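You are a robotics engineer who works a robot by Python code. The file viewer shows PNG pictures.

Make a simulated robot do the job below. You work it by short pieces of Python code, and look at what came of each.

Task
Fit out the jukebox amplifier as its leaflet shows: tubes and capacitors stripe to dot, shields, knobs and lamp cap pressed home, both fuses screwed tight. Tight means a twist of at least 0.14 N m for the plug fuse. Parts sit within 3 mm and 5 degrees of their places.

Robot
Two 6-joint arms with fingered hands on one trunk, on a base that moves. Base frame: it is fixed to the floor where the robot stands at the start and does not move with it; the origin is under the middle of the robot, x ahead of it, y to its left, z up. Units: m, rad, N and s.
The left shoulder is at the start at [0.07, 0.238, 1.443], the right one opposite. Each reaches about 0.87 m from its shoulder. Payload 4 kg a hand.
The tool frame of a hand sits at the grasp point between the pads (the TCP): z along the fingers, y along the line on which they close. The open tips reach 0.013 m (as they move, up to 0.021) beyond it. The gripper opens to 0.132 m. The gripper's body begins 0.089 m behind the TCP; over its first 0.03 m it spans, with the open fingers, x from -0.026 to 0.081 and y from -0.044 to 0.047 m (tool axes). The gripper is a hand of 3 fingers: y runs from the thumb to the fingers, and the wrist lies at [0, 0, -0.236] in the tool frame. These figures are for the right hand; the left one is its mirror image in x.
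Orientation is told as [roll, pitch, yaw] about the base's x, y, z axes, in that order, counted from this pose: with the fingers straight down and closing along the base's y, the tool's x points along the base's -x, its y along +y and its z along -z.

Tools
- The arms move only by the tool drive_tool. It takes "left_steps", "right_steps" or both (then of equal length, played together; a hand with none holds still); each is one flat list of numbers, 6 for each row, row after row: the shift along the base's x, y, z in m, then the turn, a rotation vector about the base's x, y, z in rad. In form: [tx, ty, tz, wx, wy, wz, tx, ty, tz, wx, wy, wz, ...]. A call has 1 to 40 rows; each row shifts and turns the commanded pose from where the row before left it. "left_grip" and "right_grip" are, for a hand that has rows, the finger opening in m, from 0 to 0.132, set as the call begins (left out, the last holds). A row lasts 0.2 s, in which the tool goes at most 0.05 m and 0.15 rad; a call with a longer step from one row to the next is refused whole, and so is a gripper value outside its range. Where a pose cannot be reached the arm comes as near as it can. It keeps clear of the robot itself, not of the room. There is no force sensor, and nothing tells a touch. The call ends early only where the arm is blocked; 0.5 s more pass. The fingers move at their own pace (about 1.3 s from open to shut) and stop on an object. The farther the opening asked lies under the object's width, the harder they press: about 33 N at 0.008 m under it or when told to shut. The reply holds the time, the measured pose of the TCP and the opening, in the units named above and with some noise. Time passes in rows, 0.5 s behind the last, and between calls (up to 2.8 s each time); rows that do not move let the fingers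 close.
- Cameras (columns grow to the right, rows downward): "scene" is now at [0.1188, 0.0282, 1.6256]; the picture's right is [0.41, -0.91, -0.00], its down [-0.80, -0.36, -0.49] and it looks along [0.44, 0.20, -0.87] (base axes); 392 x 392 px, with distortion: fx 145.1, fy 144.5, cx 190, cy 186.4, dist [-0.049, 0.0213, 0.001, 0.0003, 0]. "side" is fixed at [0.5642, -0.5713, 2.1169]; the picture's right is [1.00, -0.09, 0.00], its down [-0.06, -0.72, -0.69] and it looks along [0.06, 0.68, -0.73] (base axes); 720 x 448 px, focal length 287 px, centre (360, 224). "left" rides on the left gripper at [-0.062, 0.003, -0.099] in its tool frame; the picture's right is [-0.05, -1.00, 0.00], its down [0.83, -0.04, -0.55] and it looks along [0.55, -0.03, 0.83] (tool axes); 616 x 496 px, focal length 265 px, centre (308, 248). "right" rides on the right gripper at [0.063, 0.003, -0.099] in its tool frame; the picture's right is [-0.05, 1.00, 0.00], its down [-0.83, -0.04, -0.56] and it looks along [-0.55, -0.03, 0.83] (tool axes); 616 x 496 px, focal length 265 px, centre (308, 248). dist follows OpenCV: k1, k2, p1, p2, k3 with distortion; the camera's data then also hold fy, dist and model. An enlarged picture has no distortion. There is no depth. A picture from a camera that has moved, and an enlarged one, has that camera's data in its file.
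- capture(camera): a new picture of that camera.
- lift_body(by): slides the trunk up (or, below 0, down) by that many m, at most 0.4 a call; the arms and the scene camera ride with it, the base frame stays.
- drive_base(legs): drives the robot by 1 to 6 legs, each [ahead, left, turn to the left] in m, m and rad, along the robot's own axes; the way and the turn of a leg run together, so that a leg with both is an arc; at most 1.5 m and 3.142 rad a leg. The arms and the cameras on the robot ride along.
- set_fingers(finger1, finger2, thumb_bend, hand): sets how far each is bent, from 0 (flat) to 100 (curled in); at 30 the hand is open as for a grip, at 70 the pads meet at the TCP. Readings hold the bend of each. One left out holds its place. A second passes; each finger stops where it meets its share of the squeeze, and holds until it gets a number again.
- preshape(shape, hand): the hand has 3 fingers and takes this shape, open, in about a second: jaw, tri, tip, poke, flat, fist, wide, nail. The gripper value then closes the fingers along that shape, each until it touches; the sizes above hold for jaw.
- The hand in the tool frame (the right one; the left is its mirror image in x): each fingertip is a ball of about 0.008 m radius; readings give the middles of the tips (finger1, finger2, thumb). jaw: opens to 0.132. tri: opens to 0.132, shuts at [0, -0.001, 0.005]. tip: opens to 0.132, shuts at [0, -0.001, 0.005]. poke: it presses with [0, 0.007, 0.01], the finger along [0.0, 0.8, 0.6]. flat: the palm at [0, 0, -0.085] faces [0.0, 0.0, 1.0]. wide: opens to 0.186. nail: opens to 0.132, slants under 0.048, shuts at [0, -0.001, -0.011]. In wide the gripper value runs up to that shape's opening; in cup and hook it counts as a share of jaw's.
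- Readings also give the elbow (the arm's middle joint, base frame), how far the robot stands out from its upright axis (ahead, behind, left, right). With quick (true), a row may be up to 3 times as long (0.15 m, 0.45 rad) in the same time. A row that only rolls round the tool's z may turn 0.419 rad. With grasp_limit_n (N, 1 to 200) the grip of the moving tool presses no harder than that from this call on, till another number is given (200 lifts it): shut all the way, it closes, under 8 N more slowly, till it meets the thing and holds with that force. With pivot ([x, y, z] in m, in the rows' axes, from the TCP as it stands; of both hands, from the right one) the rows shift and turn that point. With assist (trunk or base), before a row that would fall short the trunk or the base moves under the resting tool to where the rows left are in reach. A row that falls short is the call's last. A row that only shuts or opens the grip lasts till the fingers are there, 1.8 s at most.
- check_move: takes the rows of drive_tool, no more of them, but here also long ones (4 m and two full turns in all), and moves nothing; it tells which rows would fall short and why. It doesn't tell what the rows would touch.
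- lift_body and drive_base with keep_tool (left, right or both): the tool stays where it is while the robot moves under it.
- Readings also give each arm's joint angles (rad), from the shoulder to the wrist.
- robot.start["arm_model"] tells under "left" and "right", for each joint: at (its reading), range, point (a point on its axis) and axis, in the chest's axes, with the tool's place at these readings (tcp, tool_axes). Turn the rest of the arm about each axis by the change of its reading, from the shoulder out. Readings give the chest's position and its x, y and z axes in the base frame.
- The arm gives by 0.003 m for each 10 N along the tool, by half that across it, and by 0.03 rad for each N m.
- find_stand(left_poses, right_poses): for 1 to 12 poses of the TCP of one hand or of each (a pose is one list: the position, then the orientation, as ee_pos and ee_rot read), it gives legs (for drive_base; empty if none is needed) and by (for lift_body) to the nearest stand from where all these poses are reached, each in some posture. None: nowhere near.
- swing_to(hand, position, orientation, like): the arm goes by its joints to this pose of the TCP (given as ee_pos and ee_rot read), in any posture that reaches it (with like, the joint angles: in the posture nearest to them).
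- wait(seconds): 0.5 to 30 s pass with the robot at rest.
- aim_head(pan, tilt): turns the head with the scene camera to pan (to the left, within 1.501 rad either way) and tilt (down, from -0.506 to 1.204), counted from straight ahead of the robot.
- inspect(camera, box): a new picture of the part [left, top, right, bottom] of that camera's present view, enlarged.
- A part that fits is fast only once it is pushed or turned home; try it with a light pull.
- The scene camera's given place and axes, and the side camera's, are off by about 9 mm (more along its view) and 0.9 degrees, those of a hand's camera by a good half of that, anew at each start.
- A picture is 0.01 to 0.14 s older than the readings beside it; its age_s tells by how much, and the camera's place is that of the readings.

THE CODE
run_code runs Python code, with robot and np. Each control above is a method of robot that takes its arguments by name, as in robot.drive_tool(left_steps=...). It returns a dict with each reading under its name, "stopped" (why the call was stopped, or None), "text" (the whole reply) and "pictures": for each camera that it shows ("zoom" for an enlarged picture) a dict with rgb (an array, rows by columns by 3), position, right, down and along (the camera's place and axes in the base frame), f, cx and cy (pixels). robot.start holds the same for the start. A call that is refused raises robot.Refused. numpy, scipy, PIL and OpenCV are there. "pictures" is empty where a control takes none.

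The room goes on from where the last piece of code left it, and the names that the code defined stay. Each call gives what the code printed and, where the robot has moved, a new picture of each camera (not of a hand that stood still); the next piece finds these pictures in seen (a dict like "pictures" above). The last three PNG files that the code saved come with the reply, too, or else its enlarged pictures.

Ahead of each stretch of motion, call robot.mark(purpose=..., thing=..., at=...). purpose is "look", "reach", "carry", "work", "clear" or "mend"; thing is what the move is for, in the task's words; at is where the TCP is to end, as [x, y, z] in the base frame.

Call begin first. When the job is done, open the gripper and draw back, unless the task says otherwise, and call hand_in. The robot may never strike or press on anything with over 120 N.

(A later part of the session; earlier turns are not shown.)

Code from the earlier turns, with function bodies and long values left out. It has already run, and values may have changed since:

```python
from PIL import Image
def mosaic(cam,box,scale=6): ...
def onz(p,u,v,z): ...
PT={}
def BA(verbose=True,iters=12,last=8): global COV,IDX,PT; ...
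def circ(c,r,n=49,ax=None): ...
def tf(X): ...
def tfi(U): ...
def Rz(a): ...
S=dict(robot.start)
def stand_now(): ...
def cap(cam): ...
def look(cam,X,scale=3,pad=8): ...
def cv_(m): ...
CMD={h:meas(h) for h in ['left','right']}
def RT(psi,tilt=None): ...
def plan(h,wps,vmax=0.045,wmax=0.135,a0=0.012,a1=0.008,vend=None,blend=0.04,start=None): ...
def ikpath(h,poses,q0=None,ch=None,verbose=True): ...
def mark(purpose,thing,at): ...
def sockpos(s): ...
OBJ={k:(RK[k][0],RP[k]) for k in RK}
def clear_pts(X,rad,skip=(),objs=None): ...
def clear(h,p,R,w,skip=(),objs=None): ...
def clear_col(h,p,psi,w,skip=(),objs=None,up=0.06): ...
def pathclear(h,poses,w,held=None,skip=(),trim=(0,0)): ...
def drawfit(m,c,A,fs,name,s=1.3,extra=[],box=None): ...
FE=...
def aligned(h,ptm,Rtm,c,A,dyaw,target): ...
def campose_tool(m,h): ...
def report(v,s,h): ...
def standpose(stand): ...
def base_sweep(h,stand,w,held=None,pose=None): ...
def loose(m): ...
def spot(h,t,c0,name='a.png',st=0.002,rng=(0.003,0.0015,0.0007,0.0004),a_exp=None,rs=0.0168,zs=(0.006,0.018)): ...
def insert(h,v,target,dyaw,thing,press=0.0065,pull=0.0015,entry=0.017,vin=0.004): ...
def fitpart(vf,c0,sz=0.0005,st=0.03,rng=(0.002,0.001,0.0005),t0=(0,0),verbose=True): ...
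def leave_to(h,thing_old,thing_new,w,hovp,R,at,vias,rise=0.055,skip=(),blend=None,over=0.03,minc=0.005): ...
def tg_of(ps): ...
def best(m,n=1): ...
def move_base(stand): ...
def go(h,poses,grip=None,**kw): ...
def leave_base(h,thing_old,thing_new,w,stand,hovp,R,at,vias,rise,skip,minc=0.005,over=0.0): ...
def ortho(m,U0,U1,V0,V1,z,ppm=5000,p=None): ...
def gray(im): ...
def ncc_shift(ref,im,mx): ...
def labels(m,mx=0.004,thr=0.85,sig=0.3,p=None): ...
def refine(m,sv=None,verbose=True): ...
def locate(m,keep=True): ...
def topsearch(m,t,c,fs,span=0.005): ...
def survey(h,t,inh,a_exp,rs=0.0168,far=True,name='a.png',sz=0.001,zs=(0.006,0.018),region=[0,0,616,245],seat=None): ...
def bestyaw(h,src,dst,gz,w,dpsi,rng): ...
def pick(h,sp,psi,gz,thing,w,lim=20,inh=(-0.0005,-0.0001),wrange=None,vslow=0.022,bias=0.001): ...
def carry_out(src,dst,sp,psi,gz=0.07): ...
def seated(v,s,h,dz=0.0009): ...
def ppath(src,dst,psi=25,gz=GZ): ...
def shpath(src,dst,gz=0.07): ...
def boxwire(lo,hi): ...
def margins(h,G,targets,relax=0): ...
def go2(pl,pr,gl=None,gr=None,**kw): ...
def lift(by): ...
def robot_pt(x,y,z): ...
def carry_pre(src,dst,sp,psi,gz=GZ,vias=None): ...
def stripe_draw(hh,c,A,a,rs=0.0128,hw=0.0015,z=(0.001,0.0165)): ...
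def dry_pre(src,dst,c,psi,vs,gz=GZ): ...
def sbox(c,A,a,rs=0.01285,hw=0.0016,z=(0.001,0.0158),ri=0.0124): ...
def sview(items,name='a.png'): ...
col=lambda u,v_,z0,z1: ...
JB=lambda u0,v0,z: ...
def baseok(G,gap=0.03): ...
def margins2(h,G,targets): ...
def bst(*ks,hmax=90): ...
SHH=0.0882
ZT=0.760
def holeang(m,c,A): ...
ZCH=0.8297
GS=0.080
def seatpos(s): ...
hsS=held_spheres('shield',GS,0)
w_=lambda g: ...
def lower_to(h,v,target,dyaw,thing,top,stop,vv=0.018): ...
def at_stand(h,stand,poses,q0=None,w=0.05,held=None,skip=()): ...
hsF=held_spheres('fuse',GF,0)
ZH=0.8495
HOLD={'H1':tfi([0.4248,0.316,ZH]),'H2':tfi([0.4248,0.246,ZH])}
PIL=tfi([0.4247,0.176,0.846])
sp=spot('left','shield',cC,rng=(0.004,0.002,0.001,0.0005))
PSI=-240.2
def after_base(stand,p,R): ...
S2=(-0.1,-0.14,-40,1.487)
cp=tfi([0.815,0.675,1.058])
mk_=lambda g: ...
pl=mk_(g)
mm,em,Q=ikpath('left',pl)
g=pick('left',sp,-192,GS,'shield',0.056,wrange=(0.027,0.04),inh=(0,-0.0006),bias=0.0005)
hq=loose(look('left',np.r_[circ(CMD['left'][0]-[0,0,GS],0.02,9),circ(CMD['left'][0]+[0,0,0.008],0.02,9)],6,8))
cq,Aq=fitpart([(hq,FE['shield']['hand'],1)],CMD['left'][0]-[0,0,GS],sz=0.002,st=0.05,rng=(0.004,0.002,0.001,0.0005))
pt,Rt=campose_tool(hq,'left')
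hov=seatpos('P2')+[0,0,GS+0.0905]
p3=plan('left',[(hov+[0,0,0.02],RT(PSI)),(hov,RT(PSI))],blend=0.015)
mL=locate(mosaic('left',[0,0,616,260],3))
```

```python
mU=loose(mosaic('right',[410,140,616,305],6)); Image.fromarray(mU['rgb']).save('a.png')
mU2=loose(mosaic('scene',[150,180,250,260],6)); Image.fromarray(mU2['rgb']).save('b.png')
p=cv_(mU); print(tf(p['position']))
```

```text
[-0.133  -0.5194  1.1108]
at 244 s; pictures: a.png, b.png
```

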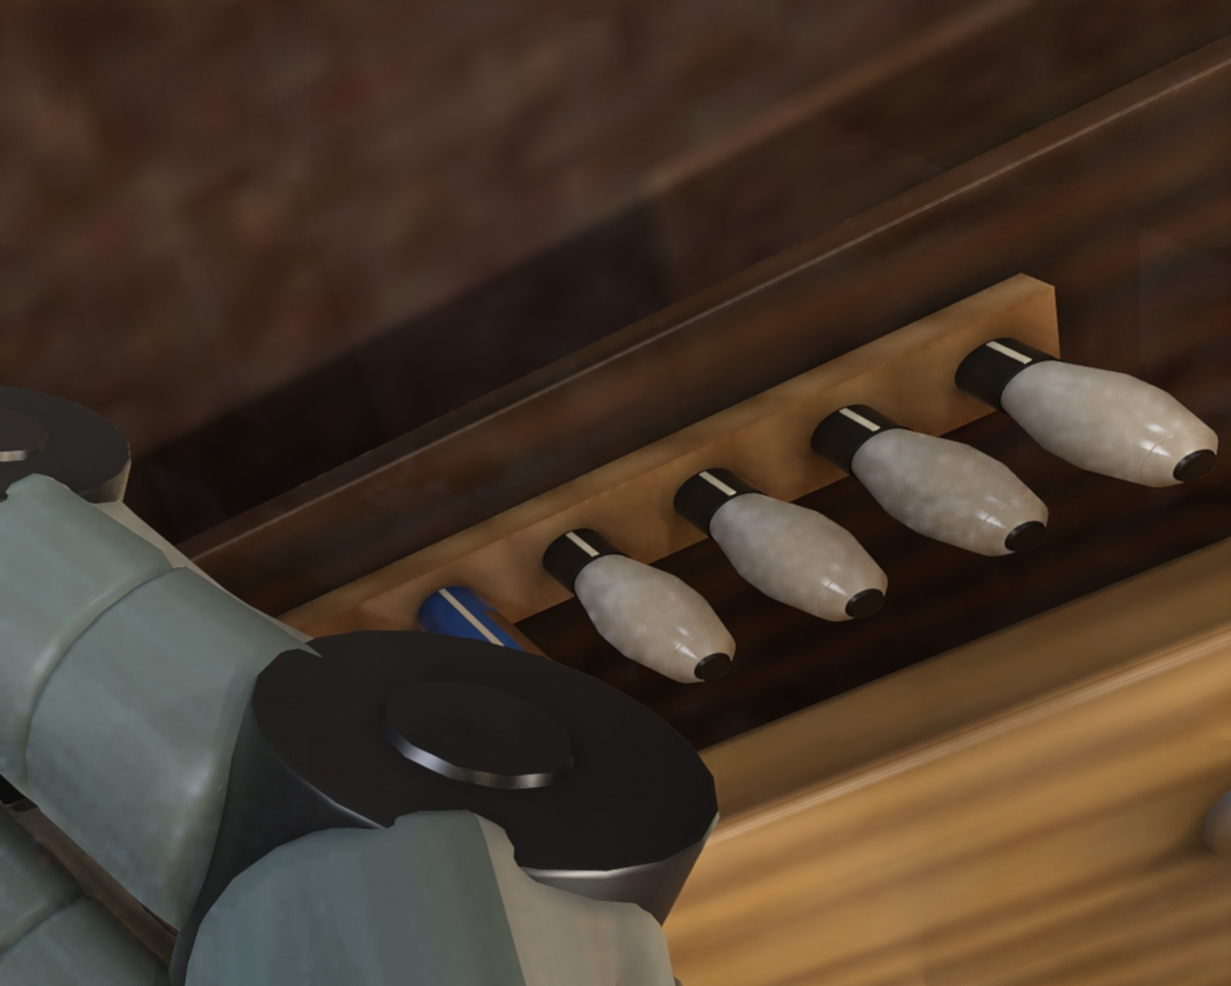

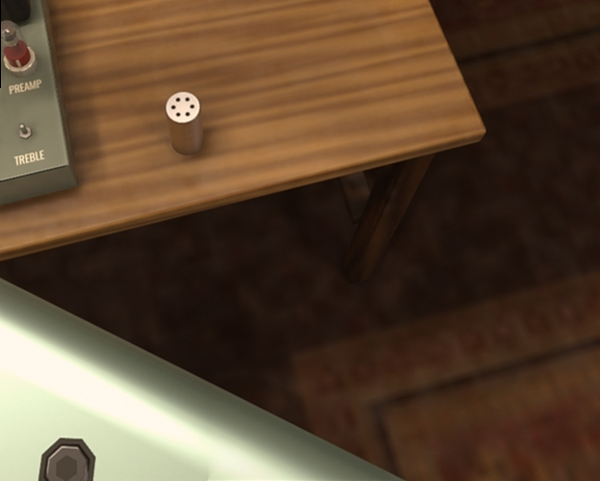

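```python
pt,Rt=campose_tool(mL,'left'); print('tool-cmd',tf(pt-CMD['left'][0])*1000)
CMD['left']=(pt,Rt)
p3=plan('left',[(hov+[0,0,0.02],RT(PSI)),(hov,RT(PSI))],blend=0.015); go('left',p3)
v=survey('left','shield',GS-0.0005,None,far='sd'); report(v,seatpos('P2'),'left'); print(holeang(v['h'],v['c'],v['A']))
```

```text
tool-cmd [-0.4344 -1.3723 -0.4657]
rows 5 joint margins [1.02 1.24 0.66 1.95 0.39 1.14] ik err 0.0000 q end [-0.12  0.84  1.67  0.84 -1.52 -1.86]
left U [ 0.5098 -0.0145  0.9994] meas-cmd mm [ 0.1 -0.6 -0.8] deg [ 0.06 -0.1   0.14] w 0.0299 chest z 1.4872 t 245.6
  refine left 14 dv [-1.41  0.63 -1.02  1.38  0.57  0.48] rms 0.20
  refine scene 16 dv [ 0.51  0.14 -0.27 -0.11  0.75  0.49] rms 0.18
  fit mm:  le/near -0.04~0.05; le/full 0.02~0.10; le/sil 0.00~0.02; sc/near 0.18~0.25; sc/full 0.34~0.47; si/near -0.02~0.08; si/full 0.07~0.13;
base-socket [-0.17 -0.73 91.8 ] lean [-1.66  0.37] tool-cmd [-1.61 -0.74  0.43] in hand [ 0.67 -1.05 79.13]
(np.float64(32.4), np.float64(0.49))
at 246 s; pictures: scene, left, side, a.png
```

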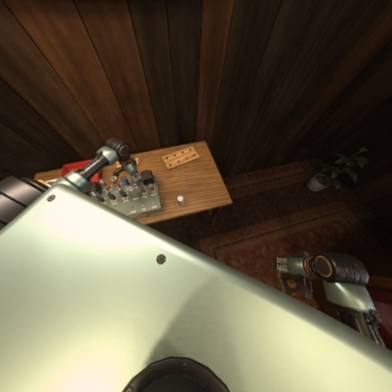

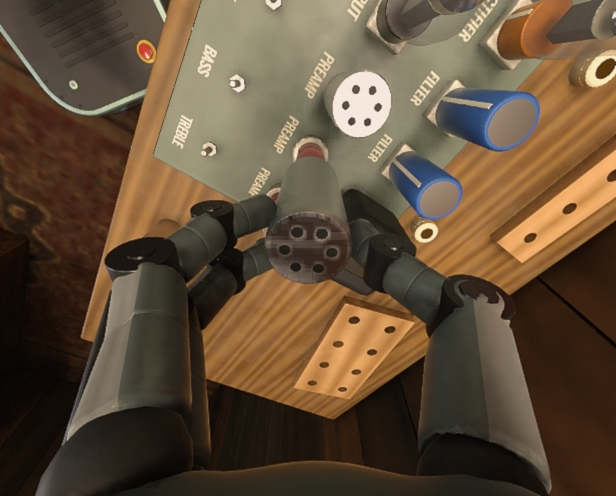

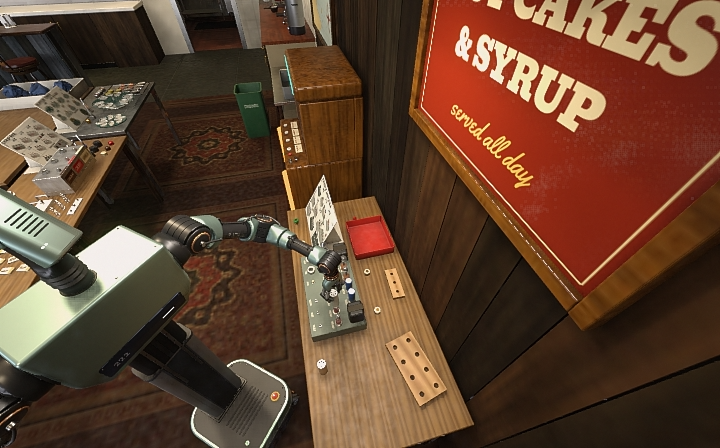

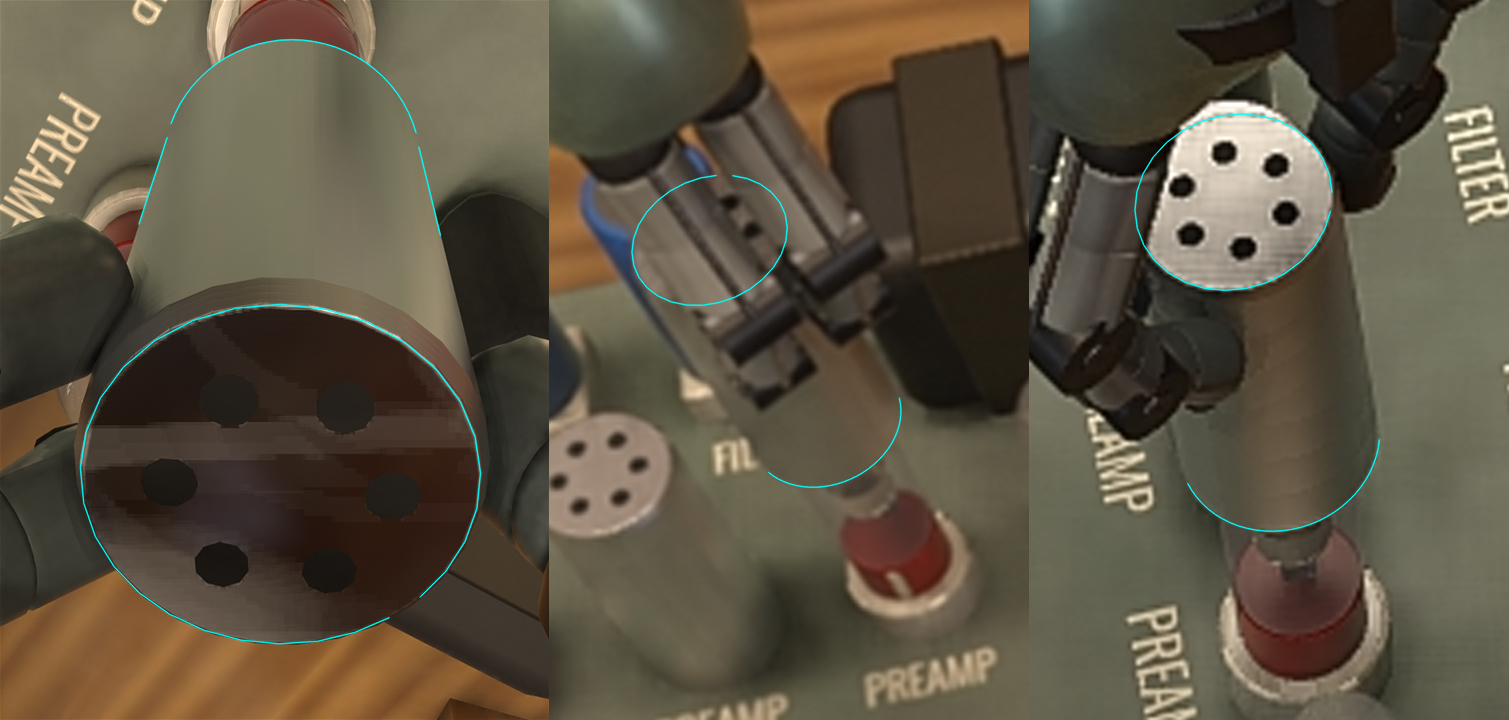

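```python
lower_to('left',v,seatpos('P2'),-2.4,'shield',0.083,0.021)
v=survey('left','shield',GS-0.0008,None,far='d'); report(v,seatpos('P2'),'left'); print(holeang(v['h'],v['c'],v['A']))
st_,R_=aligned('left',v['pt'],v['Rt'],v['c'],v['A'],0,seatpos('P2')); print(min((clear('left',st_+[0,0,dz],R_,0.03,['P2']) for dz in np.arange(-0.002,0.02,0.002)),key=lambda t:t[0]))
```

```text
rows 7 joint margins [1.03 1.07 0.85 2.03 0.47 0.94] ik err 0.0000 q end [-0.04  0.67  1.44  0.68 -1.45 -2.06]
left U [ 0.5128 -0.0154  0.9287] meas-cmd mm [ 2.2 -1.  -1.1] deg [0.08 0.14 0.14] w 0.0299 chest z 1.4872 t 247.5
  refine left 11 dv [-2.37 -1.06 -1.    2.52 -0.77  0.93] rms 0.19
  refine scene 16 dv [ 0.62  0.12 -0.4  -0.21  0.73  0.55] rms 0.18
  fit mm:  le/near -0.03~0.06; le/full -0.01~0.05; le/sil 0.01~0.03; si/near -0.14~0.29; si/full -0.04~0.14;
base-socket [-0.12 -1.04 21.55] lean [ 0.26 -0.17] tool-cmd [ 0.24 -1.21  0.5 ] in hand [ 0.66 -1.08 79.09]
(np.float64(29.6), np.float64(0.34))
(np.float64(0.016087352698643365), 'P3')
at 247 s; pictures: scene, left, side, a.png
```

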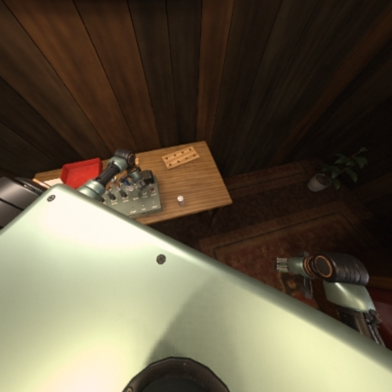

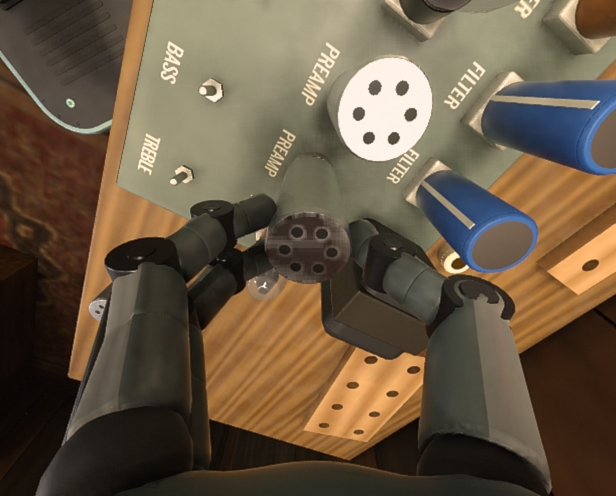

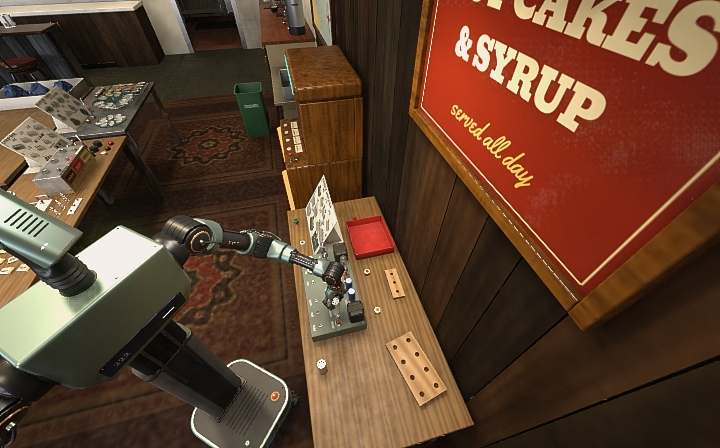

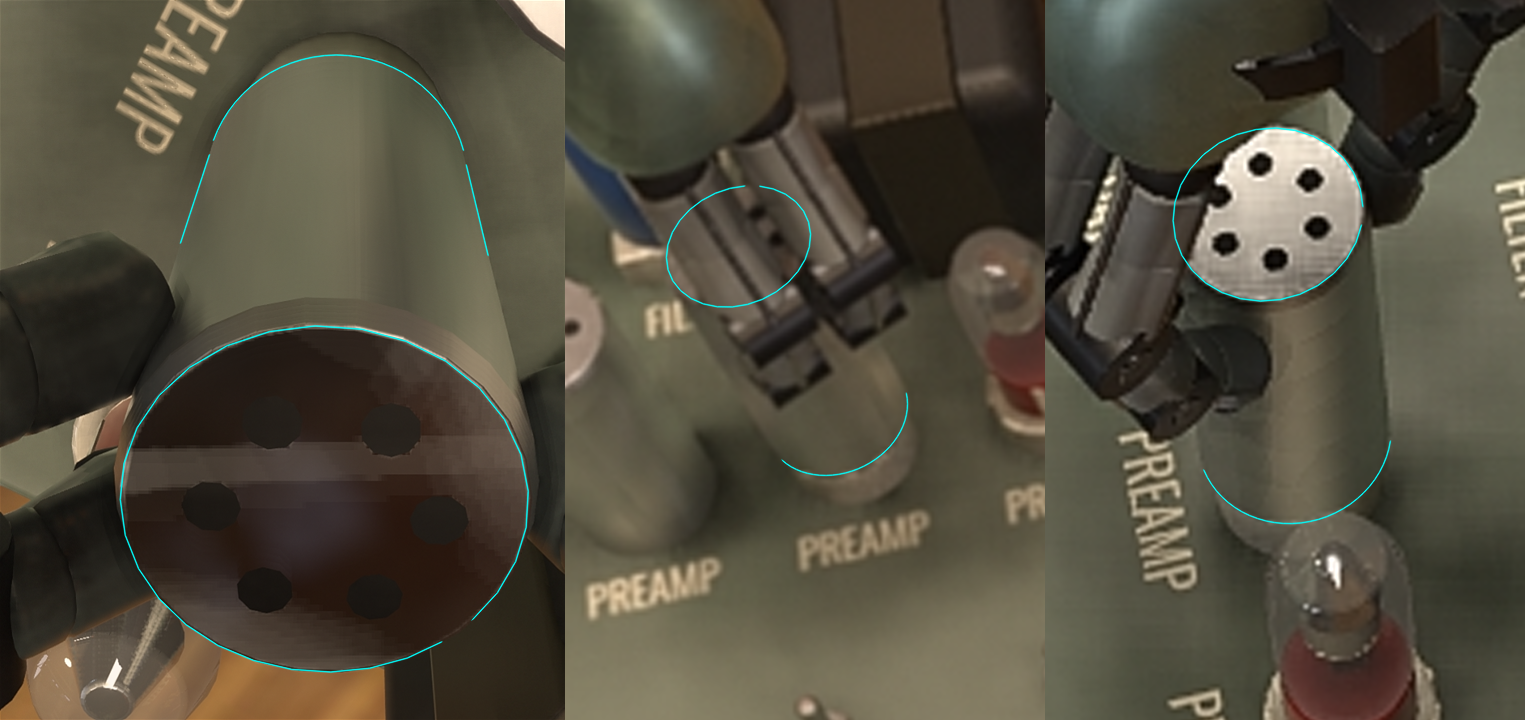

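```python
seat,Rs=insert('left',v,seatpos('P2'),0.0,'shield',entry=0.0185,pull=0.003)
v=survey('left','shield',GS,None,far='d',sz=0.003,seat=seatpos('P2')); report(v,seatpos('P2'),'left'); seated(v,seatpos('P2')+[0,0,0.0013],'left'); print(holeang(v['h'],v['c'],v['A']))
```

```text
rows 11 joint margins [1.11 1.02 1.09 2.18 0.56 0.89] ik err 0.0000 q end [-0.03  0.63  1.37  0.65 -1.42 -2.09]
left U [ 0.5115 -0.0144  0.9096] meas-cmd mm [ 1.  -0.  -2.2] deg [-0.11 -0.26 -0.05] w 0.0297 chest z 1.4868 t 250.1
  refine left 10 dv [-1.61 -0.51  1.15  0.42 -1.4  -0.53] rms 0.13
  refine scene 16 dv [ 0.55  0.15 -0.29 -0.33  0.67  0.61] rms 0.17
  fit mm:  le/near -0.06~0.08; le/full -0.00~0.04; le/sil 0.05~0.02; si/near -0.26~0.24; si/full 0.06~0.17;
base-socket [ 0.14 -0.23  1.62] lean [-0.21  0.21] tool-cmd [-0.17 -0.05 -1.49] in hand [ 0.8  -1.01 78.98]
SEATED and holds
(np.float64(29.4), np.float64(0.4))
at 250 s; pictures: scene, left, side, a.png
```

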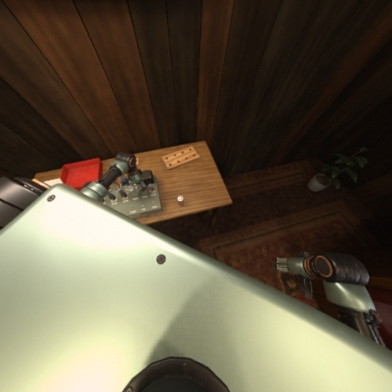

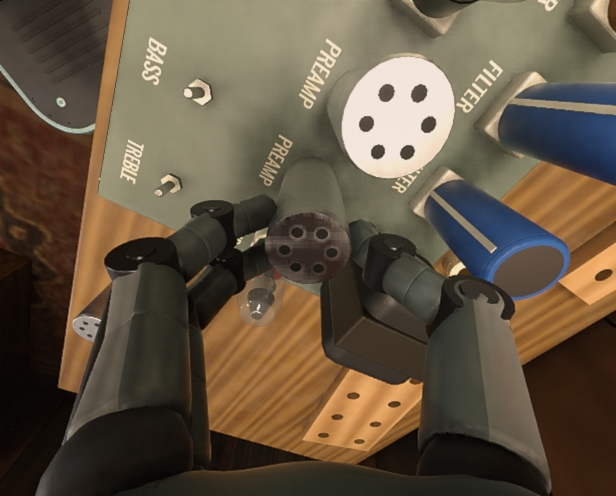

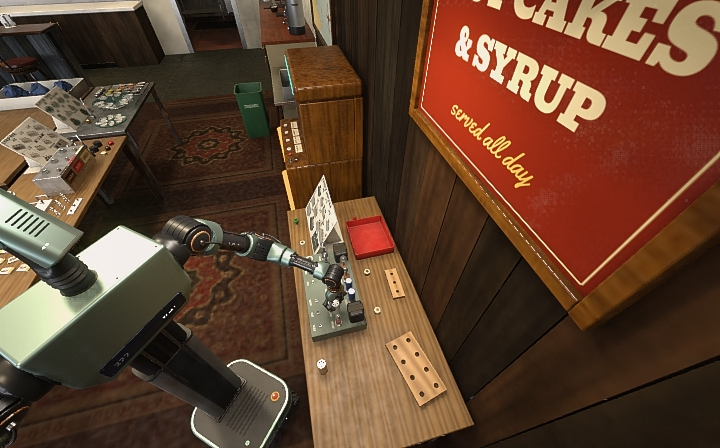

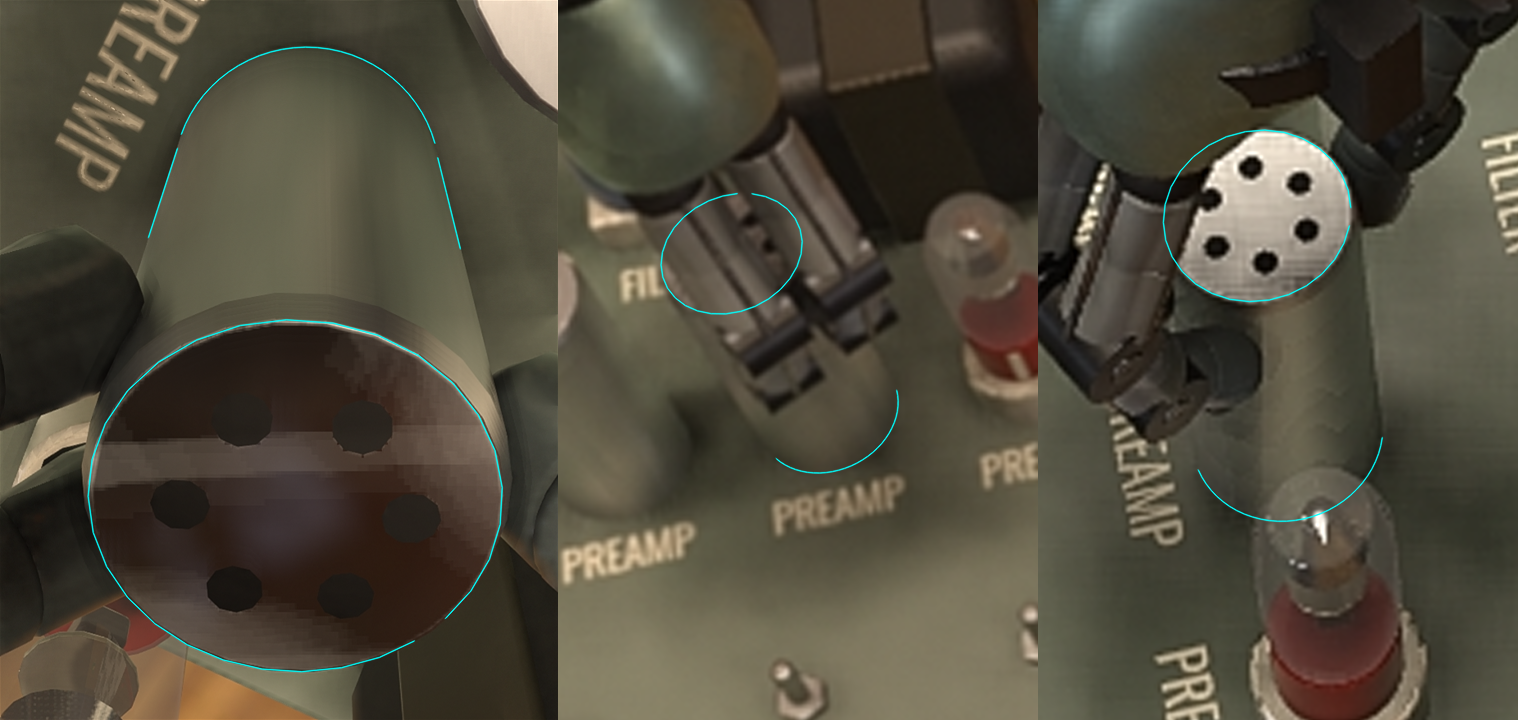

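```python
OBJ['P2']=('shield',seatpos('P2')+[0,0,0.0013]); vSh2=v
BA(last=3,iters=6)
for psi in range(-250,-225,5): print(psi,'%.4f %s'%clear_col('left',seatpos('P3')+[0,0,GS-0.002],psi,0.046,['P3'],up=0.09))
cA=OBJ['shA'][1]
leave_to('left','shield','shield',0.048,cA+[0,0,SHH+0.027],RT(-250),cA+[0,0,GS],[tfi([0.46,-0.12,0.945])],rise=0.04,skip=['P2'],over=0.015)
sp=spot('left','shield',cA,rng=(0.004,0.002,0.001,0.0005)); print(holeang(sp['h'],sp['c'],sp['A']))
```

```text
scene err mm [5.46 2.72 5.32] deg [ 0.86 -0.55 -0.52] sd [0.48 1.13 1.8 ] [0.03 0.04 0.04]
side err mm [1.47 0.29 4.84] deg [-0.02 -0.14 -0.04] sd [1.22 1.71 1.62] [0.04 0.04 0.04]
left err mm [-1.38  1.14 -3.24] deg [ 0.85 -0.23  0.14] sd [0.26 1.12 1.74] [0.06 0.05 0.05]
right err mm [-0.26 -3.26  1.25] deg [ 0.12 -0.24  0.36] sd [0.13 1.14 1.7 ] [0.03 0.03 0.03]
58 left 14 rms/sig 0.17 max 0.37 dv [ 0.05  0.72 -0.56] [-0.2  0.6  0.1]
59 left 11 rms/sig 0.12 max 0.31 dv [-0.81 -0.75 -0.41] [ 1.7 -1.   0.4]
60 left 10 rms/sig 0.19 max 0.50 dv [-0.18 -0.24  1.72] [-0.7 -1.2 -0.8]
z socket 0.8450 +- 0.0021 pt sd [0.0001 0.0001 0.0021]
-250 0.0075 bandR
-245 0.0086 bandR
-240 0.0098 bandR
-235 0.0111 bandR
-230 0.0127 bandR
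  clearance hand 0.0175 shA row 10 of 11
  clearance arm 0.1056 P1 row 0 of 11
left U [ 0.513  -0.013   0.9103] meas-cmd mm [ 2.4  1.4 -1.5] deg [-0.01 -0.21 -0.05] w 0.0471 chest z 1.4872 t 251.3
tips [[-0.0116, 0.0325, 0.0066], [0.0116, 0.0319, 0.0049], [0.0006, -0.0334, 0.0043]] [56.0, 55.0, 56.0]
rows 11 joint margins [1.1  0.42 0.91 2.15 0.38 0.9 ] ik err 0.0000 q end [ 0.11  0.01  1.37  0.01 -1.47 -2.11]
left U [ 0.4043 -0.2303  0.8744] meas-cmd mm [ 0.2  1.9 -0.8] deg [ 0.1  -0.27  0.03] w 0.0471 chest z 1.486 t 254.7
  fit mm:  le/near -0.10~0.05; le/full -0.16~0.21; le/sil -0.14~0.01;
part - expected [ 1.06  0.73 -0.08] lean [-0.07  0.07] tool-cmd [ 2.21  2.19 -1.13]
(np.float64(17.9), np.float64(0.63))
at 255 s; pictures: scene, left, side, a.png
```

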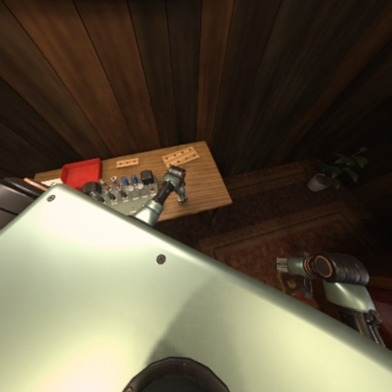

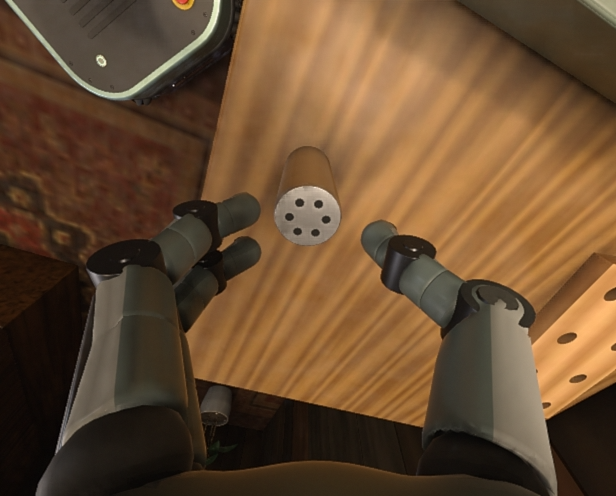

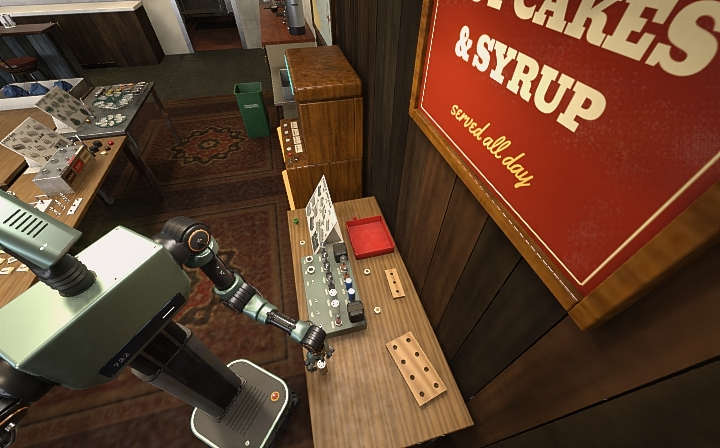

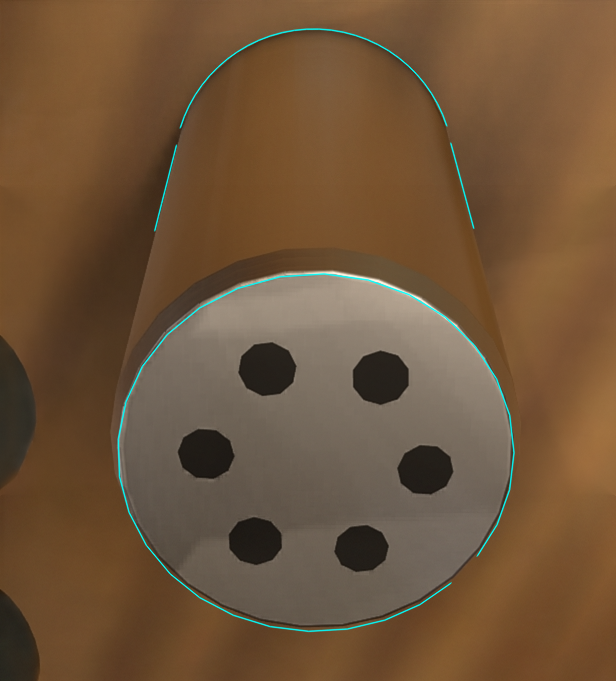

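```python
dG=np.mean([PT['L12a']-tfi([0.3963,0.0753,0.8296]),PT['L13a']-tfi([0.3963,0.0073,0.8296]),PT['L8a']-tfi([0.4808,0.0525,0.8297]),PT['L5a']-tfi([0.4809,0.2545,0.8297])],0); print('gauge shift',tf(dG)*1000)
ZCH+=dG[2]; ZT+=dG[2]; PIL=PIL+dG; HOLD={k:x+dG for k,x in HOLD.items()}; SHAFT={k:tfi([0.4247,vv,0.8508])+dG for k,vv in [('V',0.0662),('B',0.0012),('T',-0.0638)]}; ZH+=dG[2]
c,A=fitpart([(sp['h'],FE['shield']['hand'],1)],sp['c'],sz=0.003,st=0.005,rng=(0.001,0.0005)); print(tf(c-sp['c'])*1000); sp['c']=c
psi=-248; PSI=psi+12.1; o_=OBJ.pop('shA'); hov=seatpos('P3')+[0,0,GS+0.0905]
w_=lambda g:[(g+[0,0,0.02],RT(psi),0.02),(g+tfi([0.025,0.04,0.125]),None),(hov+tfi([-0.03,-0.05,0.012]),None),(hov+[0,0,0.008],RT(PSI)),(hov,RT(PSI))]
bl=[0.01,0.05,0.03,0.006]; g=sp['c']+[0,0,GS]; ps=plan('left',w_(g),blend=bl,start=(g,RT(psi)))
pathclear('left',ps,0.032,held=hsS,trim=(2,0)); mm,em,Q=ikpath('left',ps)
c1=min(clear_pts(hsS[:,:3]@R.T+p,hsS[:,3])[0] for p,R in ps[2:]); assert c1>0.007 and mm.min()>0.05
g=pick('left',sp,psi,GS,'shield',0.056,wrange=(0.027,0.04),inh=(0,-0.0003))
mark('carry','shield',seatpos('P3')+[0,0,GS]); go('left',plan('left',w_(g),blend=bl))
v=survey('left','shield',GS,None,far='d'); report(v,seatpos('P3'),'left'); print(holeang(v['h'],v['c'],v['A']))
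```

```text
gauge shift [ 0.5879  0.0238 -0.5325]
  fit mm:  le/near -0.03~0.04; le/full 0.00~0.04; le/sil -0.02~0.02;
[ 0.1784 -0.3485 -1.6208]
  clearance hand 0.0728 P2 row 10 of 11
  clearance held 0.0104 P3 row 10 of 11
  clearance arm 0.1553 P3 row 0 of 11
rows 11 joint margins [1.18 0.42 0.79 2.2  0.22 0.93] ik err 0.0000 q end [ 0.03  0.65  1.64  0.65 -1.66 -1.82]
rows 4 joint margins [1.27 0.42 1.17 2.85 0.56 0.91] ik err 0.0000 q end [ 0.15  0.02  1.2   0.02 -1.35 -2.08]
left U [ 0.4059 -0.2324  0.8399] meas-cmd mm [0.  0.2 1.6] deg [-0.16 -0.06 -0.31] w 0.0551 chest z 1.4859 t 255.8
left U [ 0.4047 -0.234   0.8378] meas-cmd mm [-1.2 -1.4 -0.5] deg [-0.27 -0.11 -0.31] w 0.0314 chest z 1.4859 t 258.1
tips [[-0.0114, 0.0227, 0.0049], [0.0112, 0.023, 0.0058], [-0.0006, -0.0248, 0.005]] [61.0, 61.0, 60.0]
rows 11 joint margins [1.18 0.42 0.79 2.2  0.22 0.93] ik err 0.0000 q end [ 0.03  0.65  1.64  0.65 -1.66 -1.82]
left U [ 0.5098 -0.0714  0.9991] meas-cmd mm [-0.3 -0.5 -0.6] deg [-0.21  0.41 -0.44] w 0.0308 chest z 1.4867 t 260.6
  refine left 11 dv [-0.24  0.99 -1.06 -0.04  1.08  0.93] rms 0.25
  refine scene 15 dv [ 0.05  0.1   0.07 -0.12  0.29  0.08] rms 0.20
  fit mm:  le/near -0.05~0.06; le/full 0.01~0.04; le/sil 0.01~0.02; si/near -0.11~0.10; si/full -0.07~0.18;
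base-socket [-0.56 -1.66 91.42] lean [-0.25 -0.04] tool-cmd [ 0.11 -0.32  0.05] in hand [ 0.62  0.57 79.14]
(np.float64(29.4), np.float64(0.38))
at 261 s; pictures: scene, left, side, a.png
```

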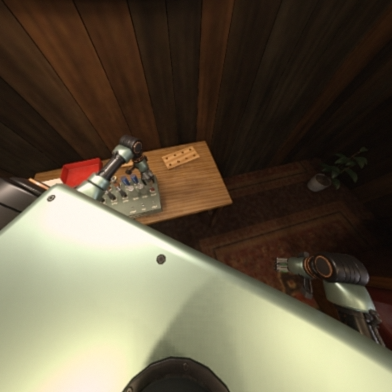

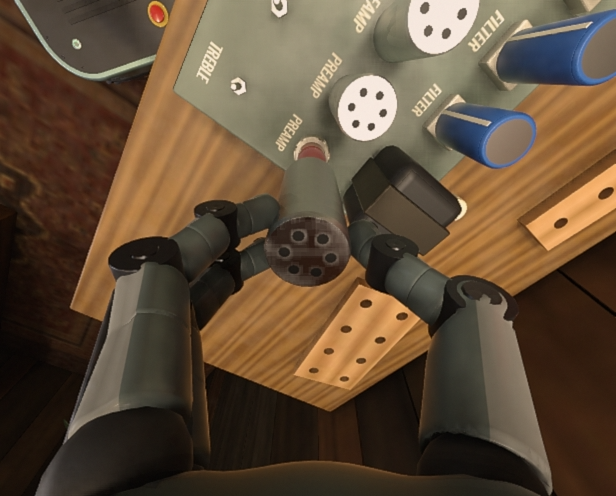

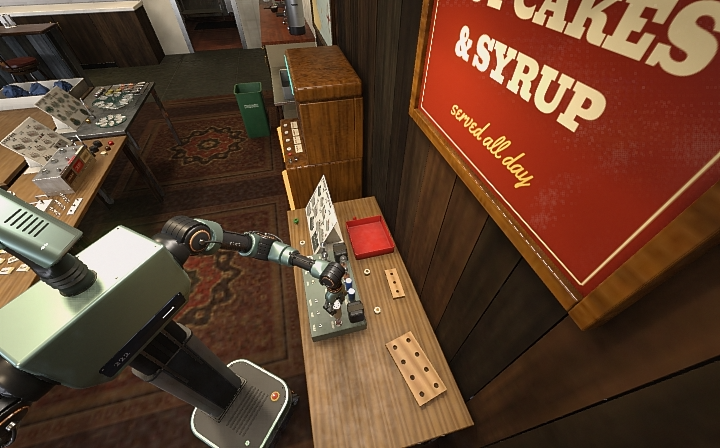

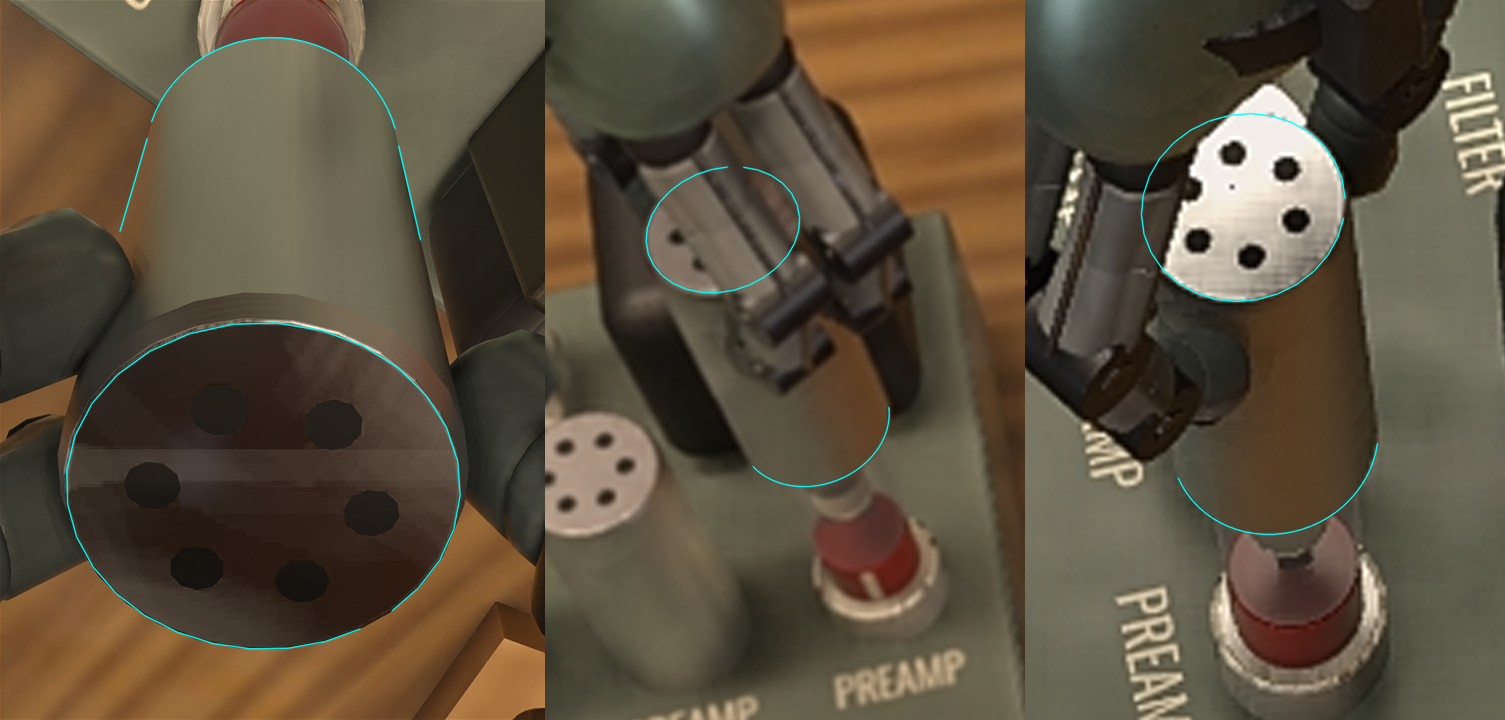

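```python
lower_to('left',v,seatpos('P3'),0.6,'shield',0.083,0.021)
v=survey('left','shield',GS-0.0008,None,far='d'); report(v,seatpos('P3'),'left'); print(holeang(v['h'],v['c'],v['A']))
st_,R_=aligned('left',v['pt'],v['Rt'],v['c'],v['A'],0,seatpos('P3')); cl=min((clear('left',st_+[0,0,dz],R_,0.03,['P3']) for dz in np.arange(-0.002,0.02,0.002)),key=lambda t:t[0]); print(cl)
assert np.linalg.norm((v['c']-seatpos('P3'))[:2])<0.002 and cl[0]>0.006 and len(v['m']['view']['obs'])>=6 and abs(v['c'][2]-ZCH-0.0215)<0.002
seat,Rs=insert('left',v,seatpos('P3'),0.0,'shield',entry=0.0185,pull=0.003)
v=survey('left','shield',GS,None,far='d',sz=0.003,seat=seatpos('P3')); report(v,seatpos('P3'),'left'); seated(v,seatpos('P3')+[0,0,0.0013],'left'); print(holeang(v['h'],v['c'],v['A']))
```

```text
rows 7 joint margins [1.18 0.94 0.89 2.21 0.36 1.07] ik err 0.0000 q end [ 0.05  0.54  1.43  0.55 -1.51 -1.93]
left U [ 0.512  -0.071   0.9291] meas-cmd mm [ 0.9 -1.5 -0.2] deg [-0.05 -0.26 -0.29] w 0.0309 chest z 1.4868 t 262.3
  refine left 8 dv [-1.14  0.45 -0.5  -0.62 -0.67  2.06] rms 0.16
  refine scene 15 dv [ 0.42  0.19 -0.51 -0.31  0.36  0.03] rms 0.22
  fit mm:  le/near 0.00~0.07; le/full -0.03~0.08; le/sil -0.03~0.04; si/near -0.23~0.15; si/full -0.14~0.37;
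base-socket [ 0.29 -1.72 21.92] lean [-0.34  0.26] tool-cmd [-0.07 -1.64  0.53] in hand [ 0.79  0.62 78.74]
(np.float64(28.9), np.float64(0.28))
(np.float64(0.011298533712475887), 'bandR')
rows 11 joint margins [1.21 0.89 1.1  2.33 0.5  1.03] ik err 0.0000 q end [ 0.07  0.5   1.36  0.51 -1.47 -1.96]
left U [ 0.5115 -0.0694  0.9081] meas-cmd mm [ 0.2  0.4 -2.8] deg [-0.01  0.01  0.36] w 0.0315 chest z 1.487 t 264.9
  refine left 7 dv [-0.74  0.79  0.24 -0.71 -0.94 -0.84] rms 0.14
  refine scene 15 dv [ 0.43  0.22 -0.48 -0.45  0.35  0.01] rms 0.20
  fit mm:  le/near -0.04~0.09; le/full -0.00~0.07; le/sil 0.05~0.00; si/near -0.07~0.55; si/full 0.05~0.13;
base-socket [ 0.14 -0.19  1.56] lean [-0.07  0.12] tool-cmd [-0.15  0.14 -1.36] in hand [ 1.08  0.56 78.82]
SEATED and holds
(np.float64(29.3), np.float64(0.32))
at 265 s; pictures: scene, left, side, a.png
```

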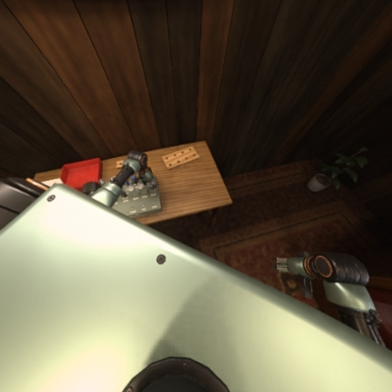

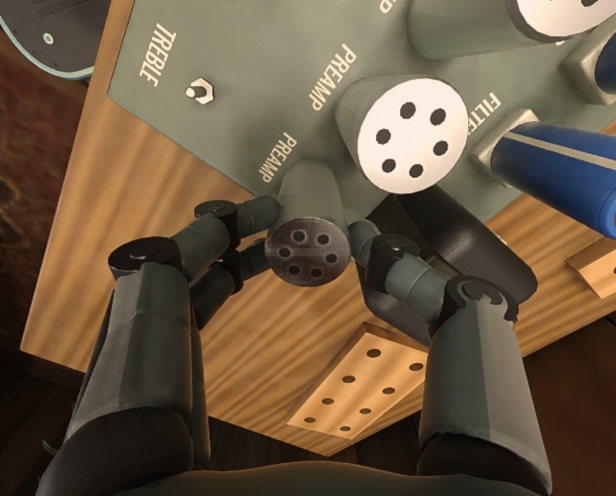

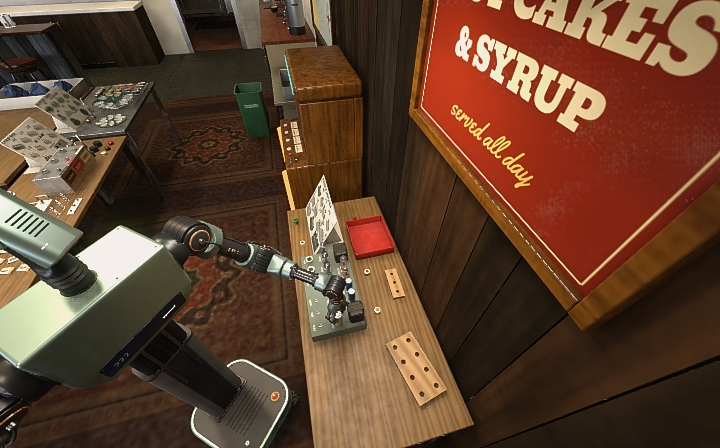

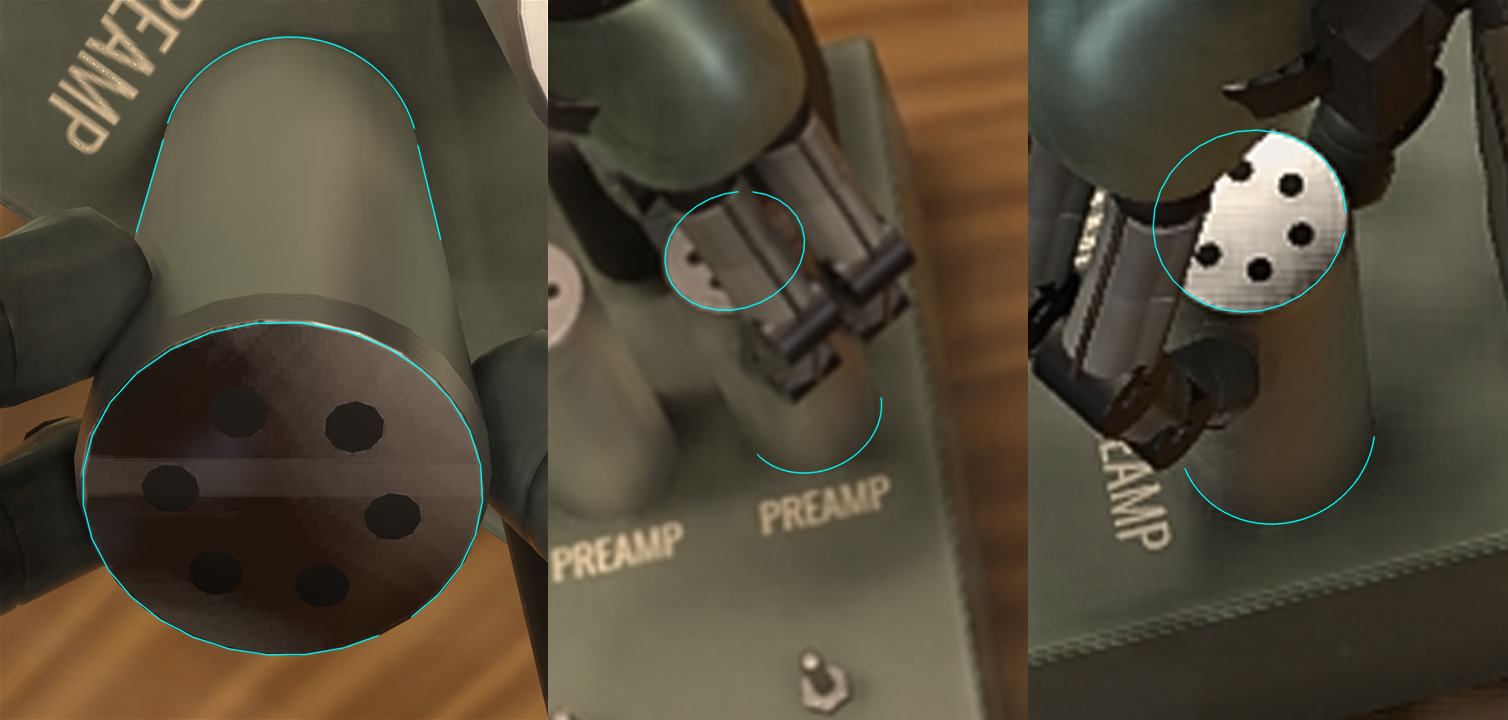

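```python
OBJ['P3']=('shield',seatpos('P3')+[0,0,0.0013])
for k in ('O1','O2','O3','O4'): OBJ[k]=('out',sockpos(k))
OBJ['H1']=('holder',HOLD['H1']-[0,0,0.02]); OBJ['H2']=('holder',HOLD['H2']-[0,0,0.02])
for z in (0.866,0.872):
  for k in ('H1','H2'):
    print(z,k,[(psi,round(float(min(clear('right',np.r_[HOLD[k][:2],z],RT(psi),w,[k])[0] for w in (0.026,0.042)))*1000,1)) for psi in (-90,-75,-65,-60,-55,-50,-45,0,45,50,55,60,65,75,90,125,135,145,180)])
pa=cv_(loose(cap('side')))
for px in [(152,80),(127,142),(45,250)]: print(tf(onz(pa,*px,0.75)))
for st in [(-0.112,0.575,40,1.487),(-0.11,0.62,35,1.487),(-0.1,0.68,30,1.487),(-0.08,0.65,35,1.487)]:
    for k in ('H1','H2'): _=at_stand('right',st,[(HOLD[k]+[0,0,z],RT(psi)) for z,psi in [(0.06,55),(0.02,55),(0.015,0),(0.015,-55)]],w=0.04,skip=[k])
    _=at_stand('right',st,[(OBJ['fB'][1]+[0,0,z],RT(0)) for z in (0.1,0.03)],w=0.05,skip=['fB'])
```

```text
0.866 H1 [(-90, -0.7), (-75, -4.0), (-65, -1.1), (-60, 1.6), (-55, 4.9), (-50, 8.7), (-45, 12.8), (0, 16.2), (45, 22.8), (50, 20.1), (55, 15.8), (60, 11.7), (65, 7.8), (75, 1.4), (90, -2.7), (125, 16.0), (135, 15.2), (145, 15.1), (180, -1.7)]
0.866 H2 [(-90, -0.8), (-75, -4.1), (-65, -1.2), (-60, 1.5), (-55, 4.8), (-50, 8.6), (-45, 12.8), (0, 17.7), (45, 17.7), (50, 19.4), (55, 15.7), (60, 11.6), (65, 7.8), (75, 1.4), (90, -2.8), (125, 15.9), (135, 15.1), (145, 15.1), (180, -1.8)]
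0.872 H1 [(-90, -0.7), (-75, -4.0), (-65, -1.1), (-60, 1.6), (-55, 4.9), (-50, 8.7), (-45, 12.8), (0, 19.7), (45, 22.8), (50, 20.1), (55, 15.8), (60, 11.7), (65, 7.8), (75, 1.4), (90, -2.7), (125, 16.0), (135, 18.9), (145, 18.8), (180, 2.4)]
0.872 H2 [(-90, -0.8), (-75, -4.1), (-65, -1.2), (-60, 1.5), (-55, 4.8), (-50, 8.6), (-45, 12.8), (0, 21.0), (45, 21.0), (50, 20.0), (55, 15.7), (60, 11.6), (65, 7.8), (75, 1.4), (90, -2.8), (125, 15.9), (135, 18.8), (145, 18.8), (180, 2.3)]
[-1.1171  3.6218  0.75  ]
[-0.993  2.09   0.75 ]
[-1.1133  0.855   0.75  ]
right (-0.112, 0.575, 40, 1.487) margins [0.52 1.26 0.95 1.8  1.02 1.03] err 0.0000 q1 0.86..1.06 q6 -1.84..-0.07 arm 0.044 O1 hand 0.005 O1
right (-0.112, 0.575, 40, 1.487) margins [0.34 1.36 1.06 1.54 1.16 0.87] err 0.0000 q1 0.96..1.20 q6 -2.00..-0.23 arm 0.044 O2 hand 0.005 O2
right (-0.112, 0.575, 40, 1.487) margins [1.29 0.39 0.86 2.85 0.59 2.13] err 0.0000 q1 -0.02..-0.01 q6 -0.87..-0.86 arm 0.102 leaflet hand 0.017 table
right (-0.11, 0.62, 35, 1.487) margins [0.63 1.24 1.02 1.8  0.98 0.88] err 0.0000 q1 0.84..1.02 q6 -2.00..-0.22 arm 0.044 O1 hand 0.005 O1
right (-0.11, 0.62, 35, 1.487) margins [0.5  1.33 1.14 1.57 1.09 0.7 ] err 0.0000 q1 0.93..1.13 q6 -2.18..-0.40 arm 0.044 O2 hand 0.005 O2
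right (-0.11, 0.62, 35, 1.487) margins [1.26 0.37 0.91 2.84 0.58 2.05] err 0.0000 q1 -0.03..-0.02 q6 -0.95..-0.95 arm 0.102 leaflet hand 0.017 table
right (-0.1, 0.68, 30, 1.487) margins [0.69 1.24 1.12 1.78 0.97 0.71] err 0.0000 q1 0.84..1.00 q6 -2.18..-0.39 arm 0.044 O1 hand 0.005 O1
right (-0.1, 0.68, 30, 1.487) margins [0.64 1.31 0.99 1.57 1.05 0.49] err 0.0000 q1 0.91..1.08 q6 -2.39..-0.61 arm 0.044 O2 hand 0.005 O2
right (-0.1, 0.68, 30, 1.487) margins [1.19 0.39 1.02 2.85 0.57 1.96] err 0.0000 q1 -0.01..-0.01 q6 -1.05..-1.04 arm 0.102 leaflet hand 0.017 table
right (-0.08, 0.65, 35, 1.487) margins [0.42 1.32 0.97 1.7  1.09 0.9 ] err 0.0000 q1 0.91..1.14 q6 -1.96..-0.20 arm 0.044 O1 hand 0.005 O1
right (-0.08, 0.65, 35, 1.487) margins [0.29 1.34 1.13 1.41 1.2  0.68] err 0.0000 q1 0.99..1.23 q6 -2.20..-0.42 arm 0.044 O2 hand 0.005 O2
right (-0.08, 0.65, 35, 1.487) margins [1.12 0.39 1.05 2.85 0.57 2.04] err 0.0000 q1 -0.01..-0.01 q6 -0.96..-0.96 arm 0.102 leaflet hand 0.017 table
at 265 s; pictures: none, as the robot has not moved
```

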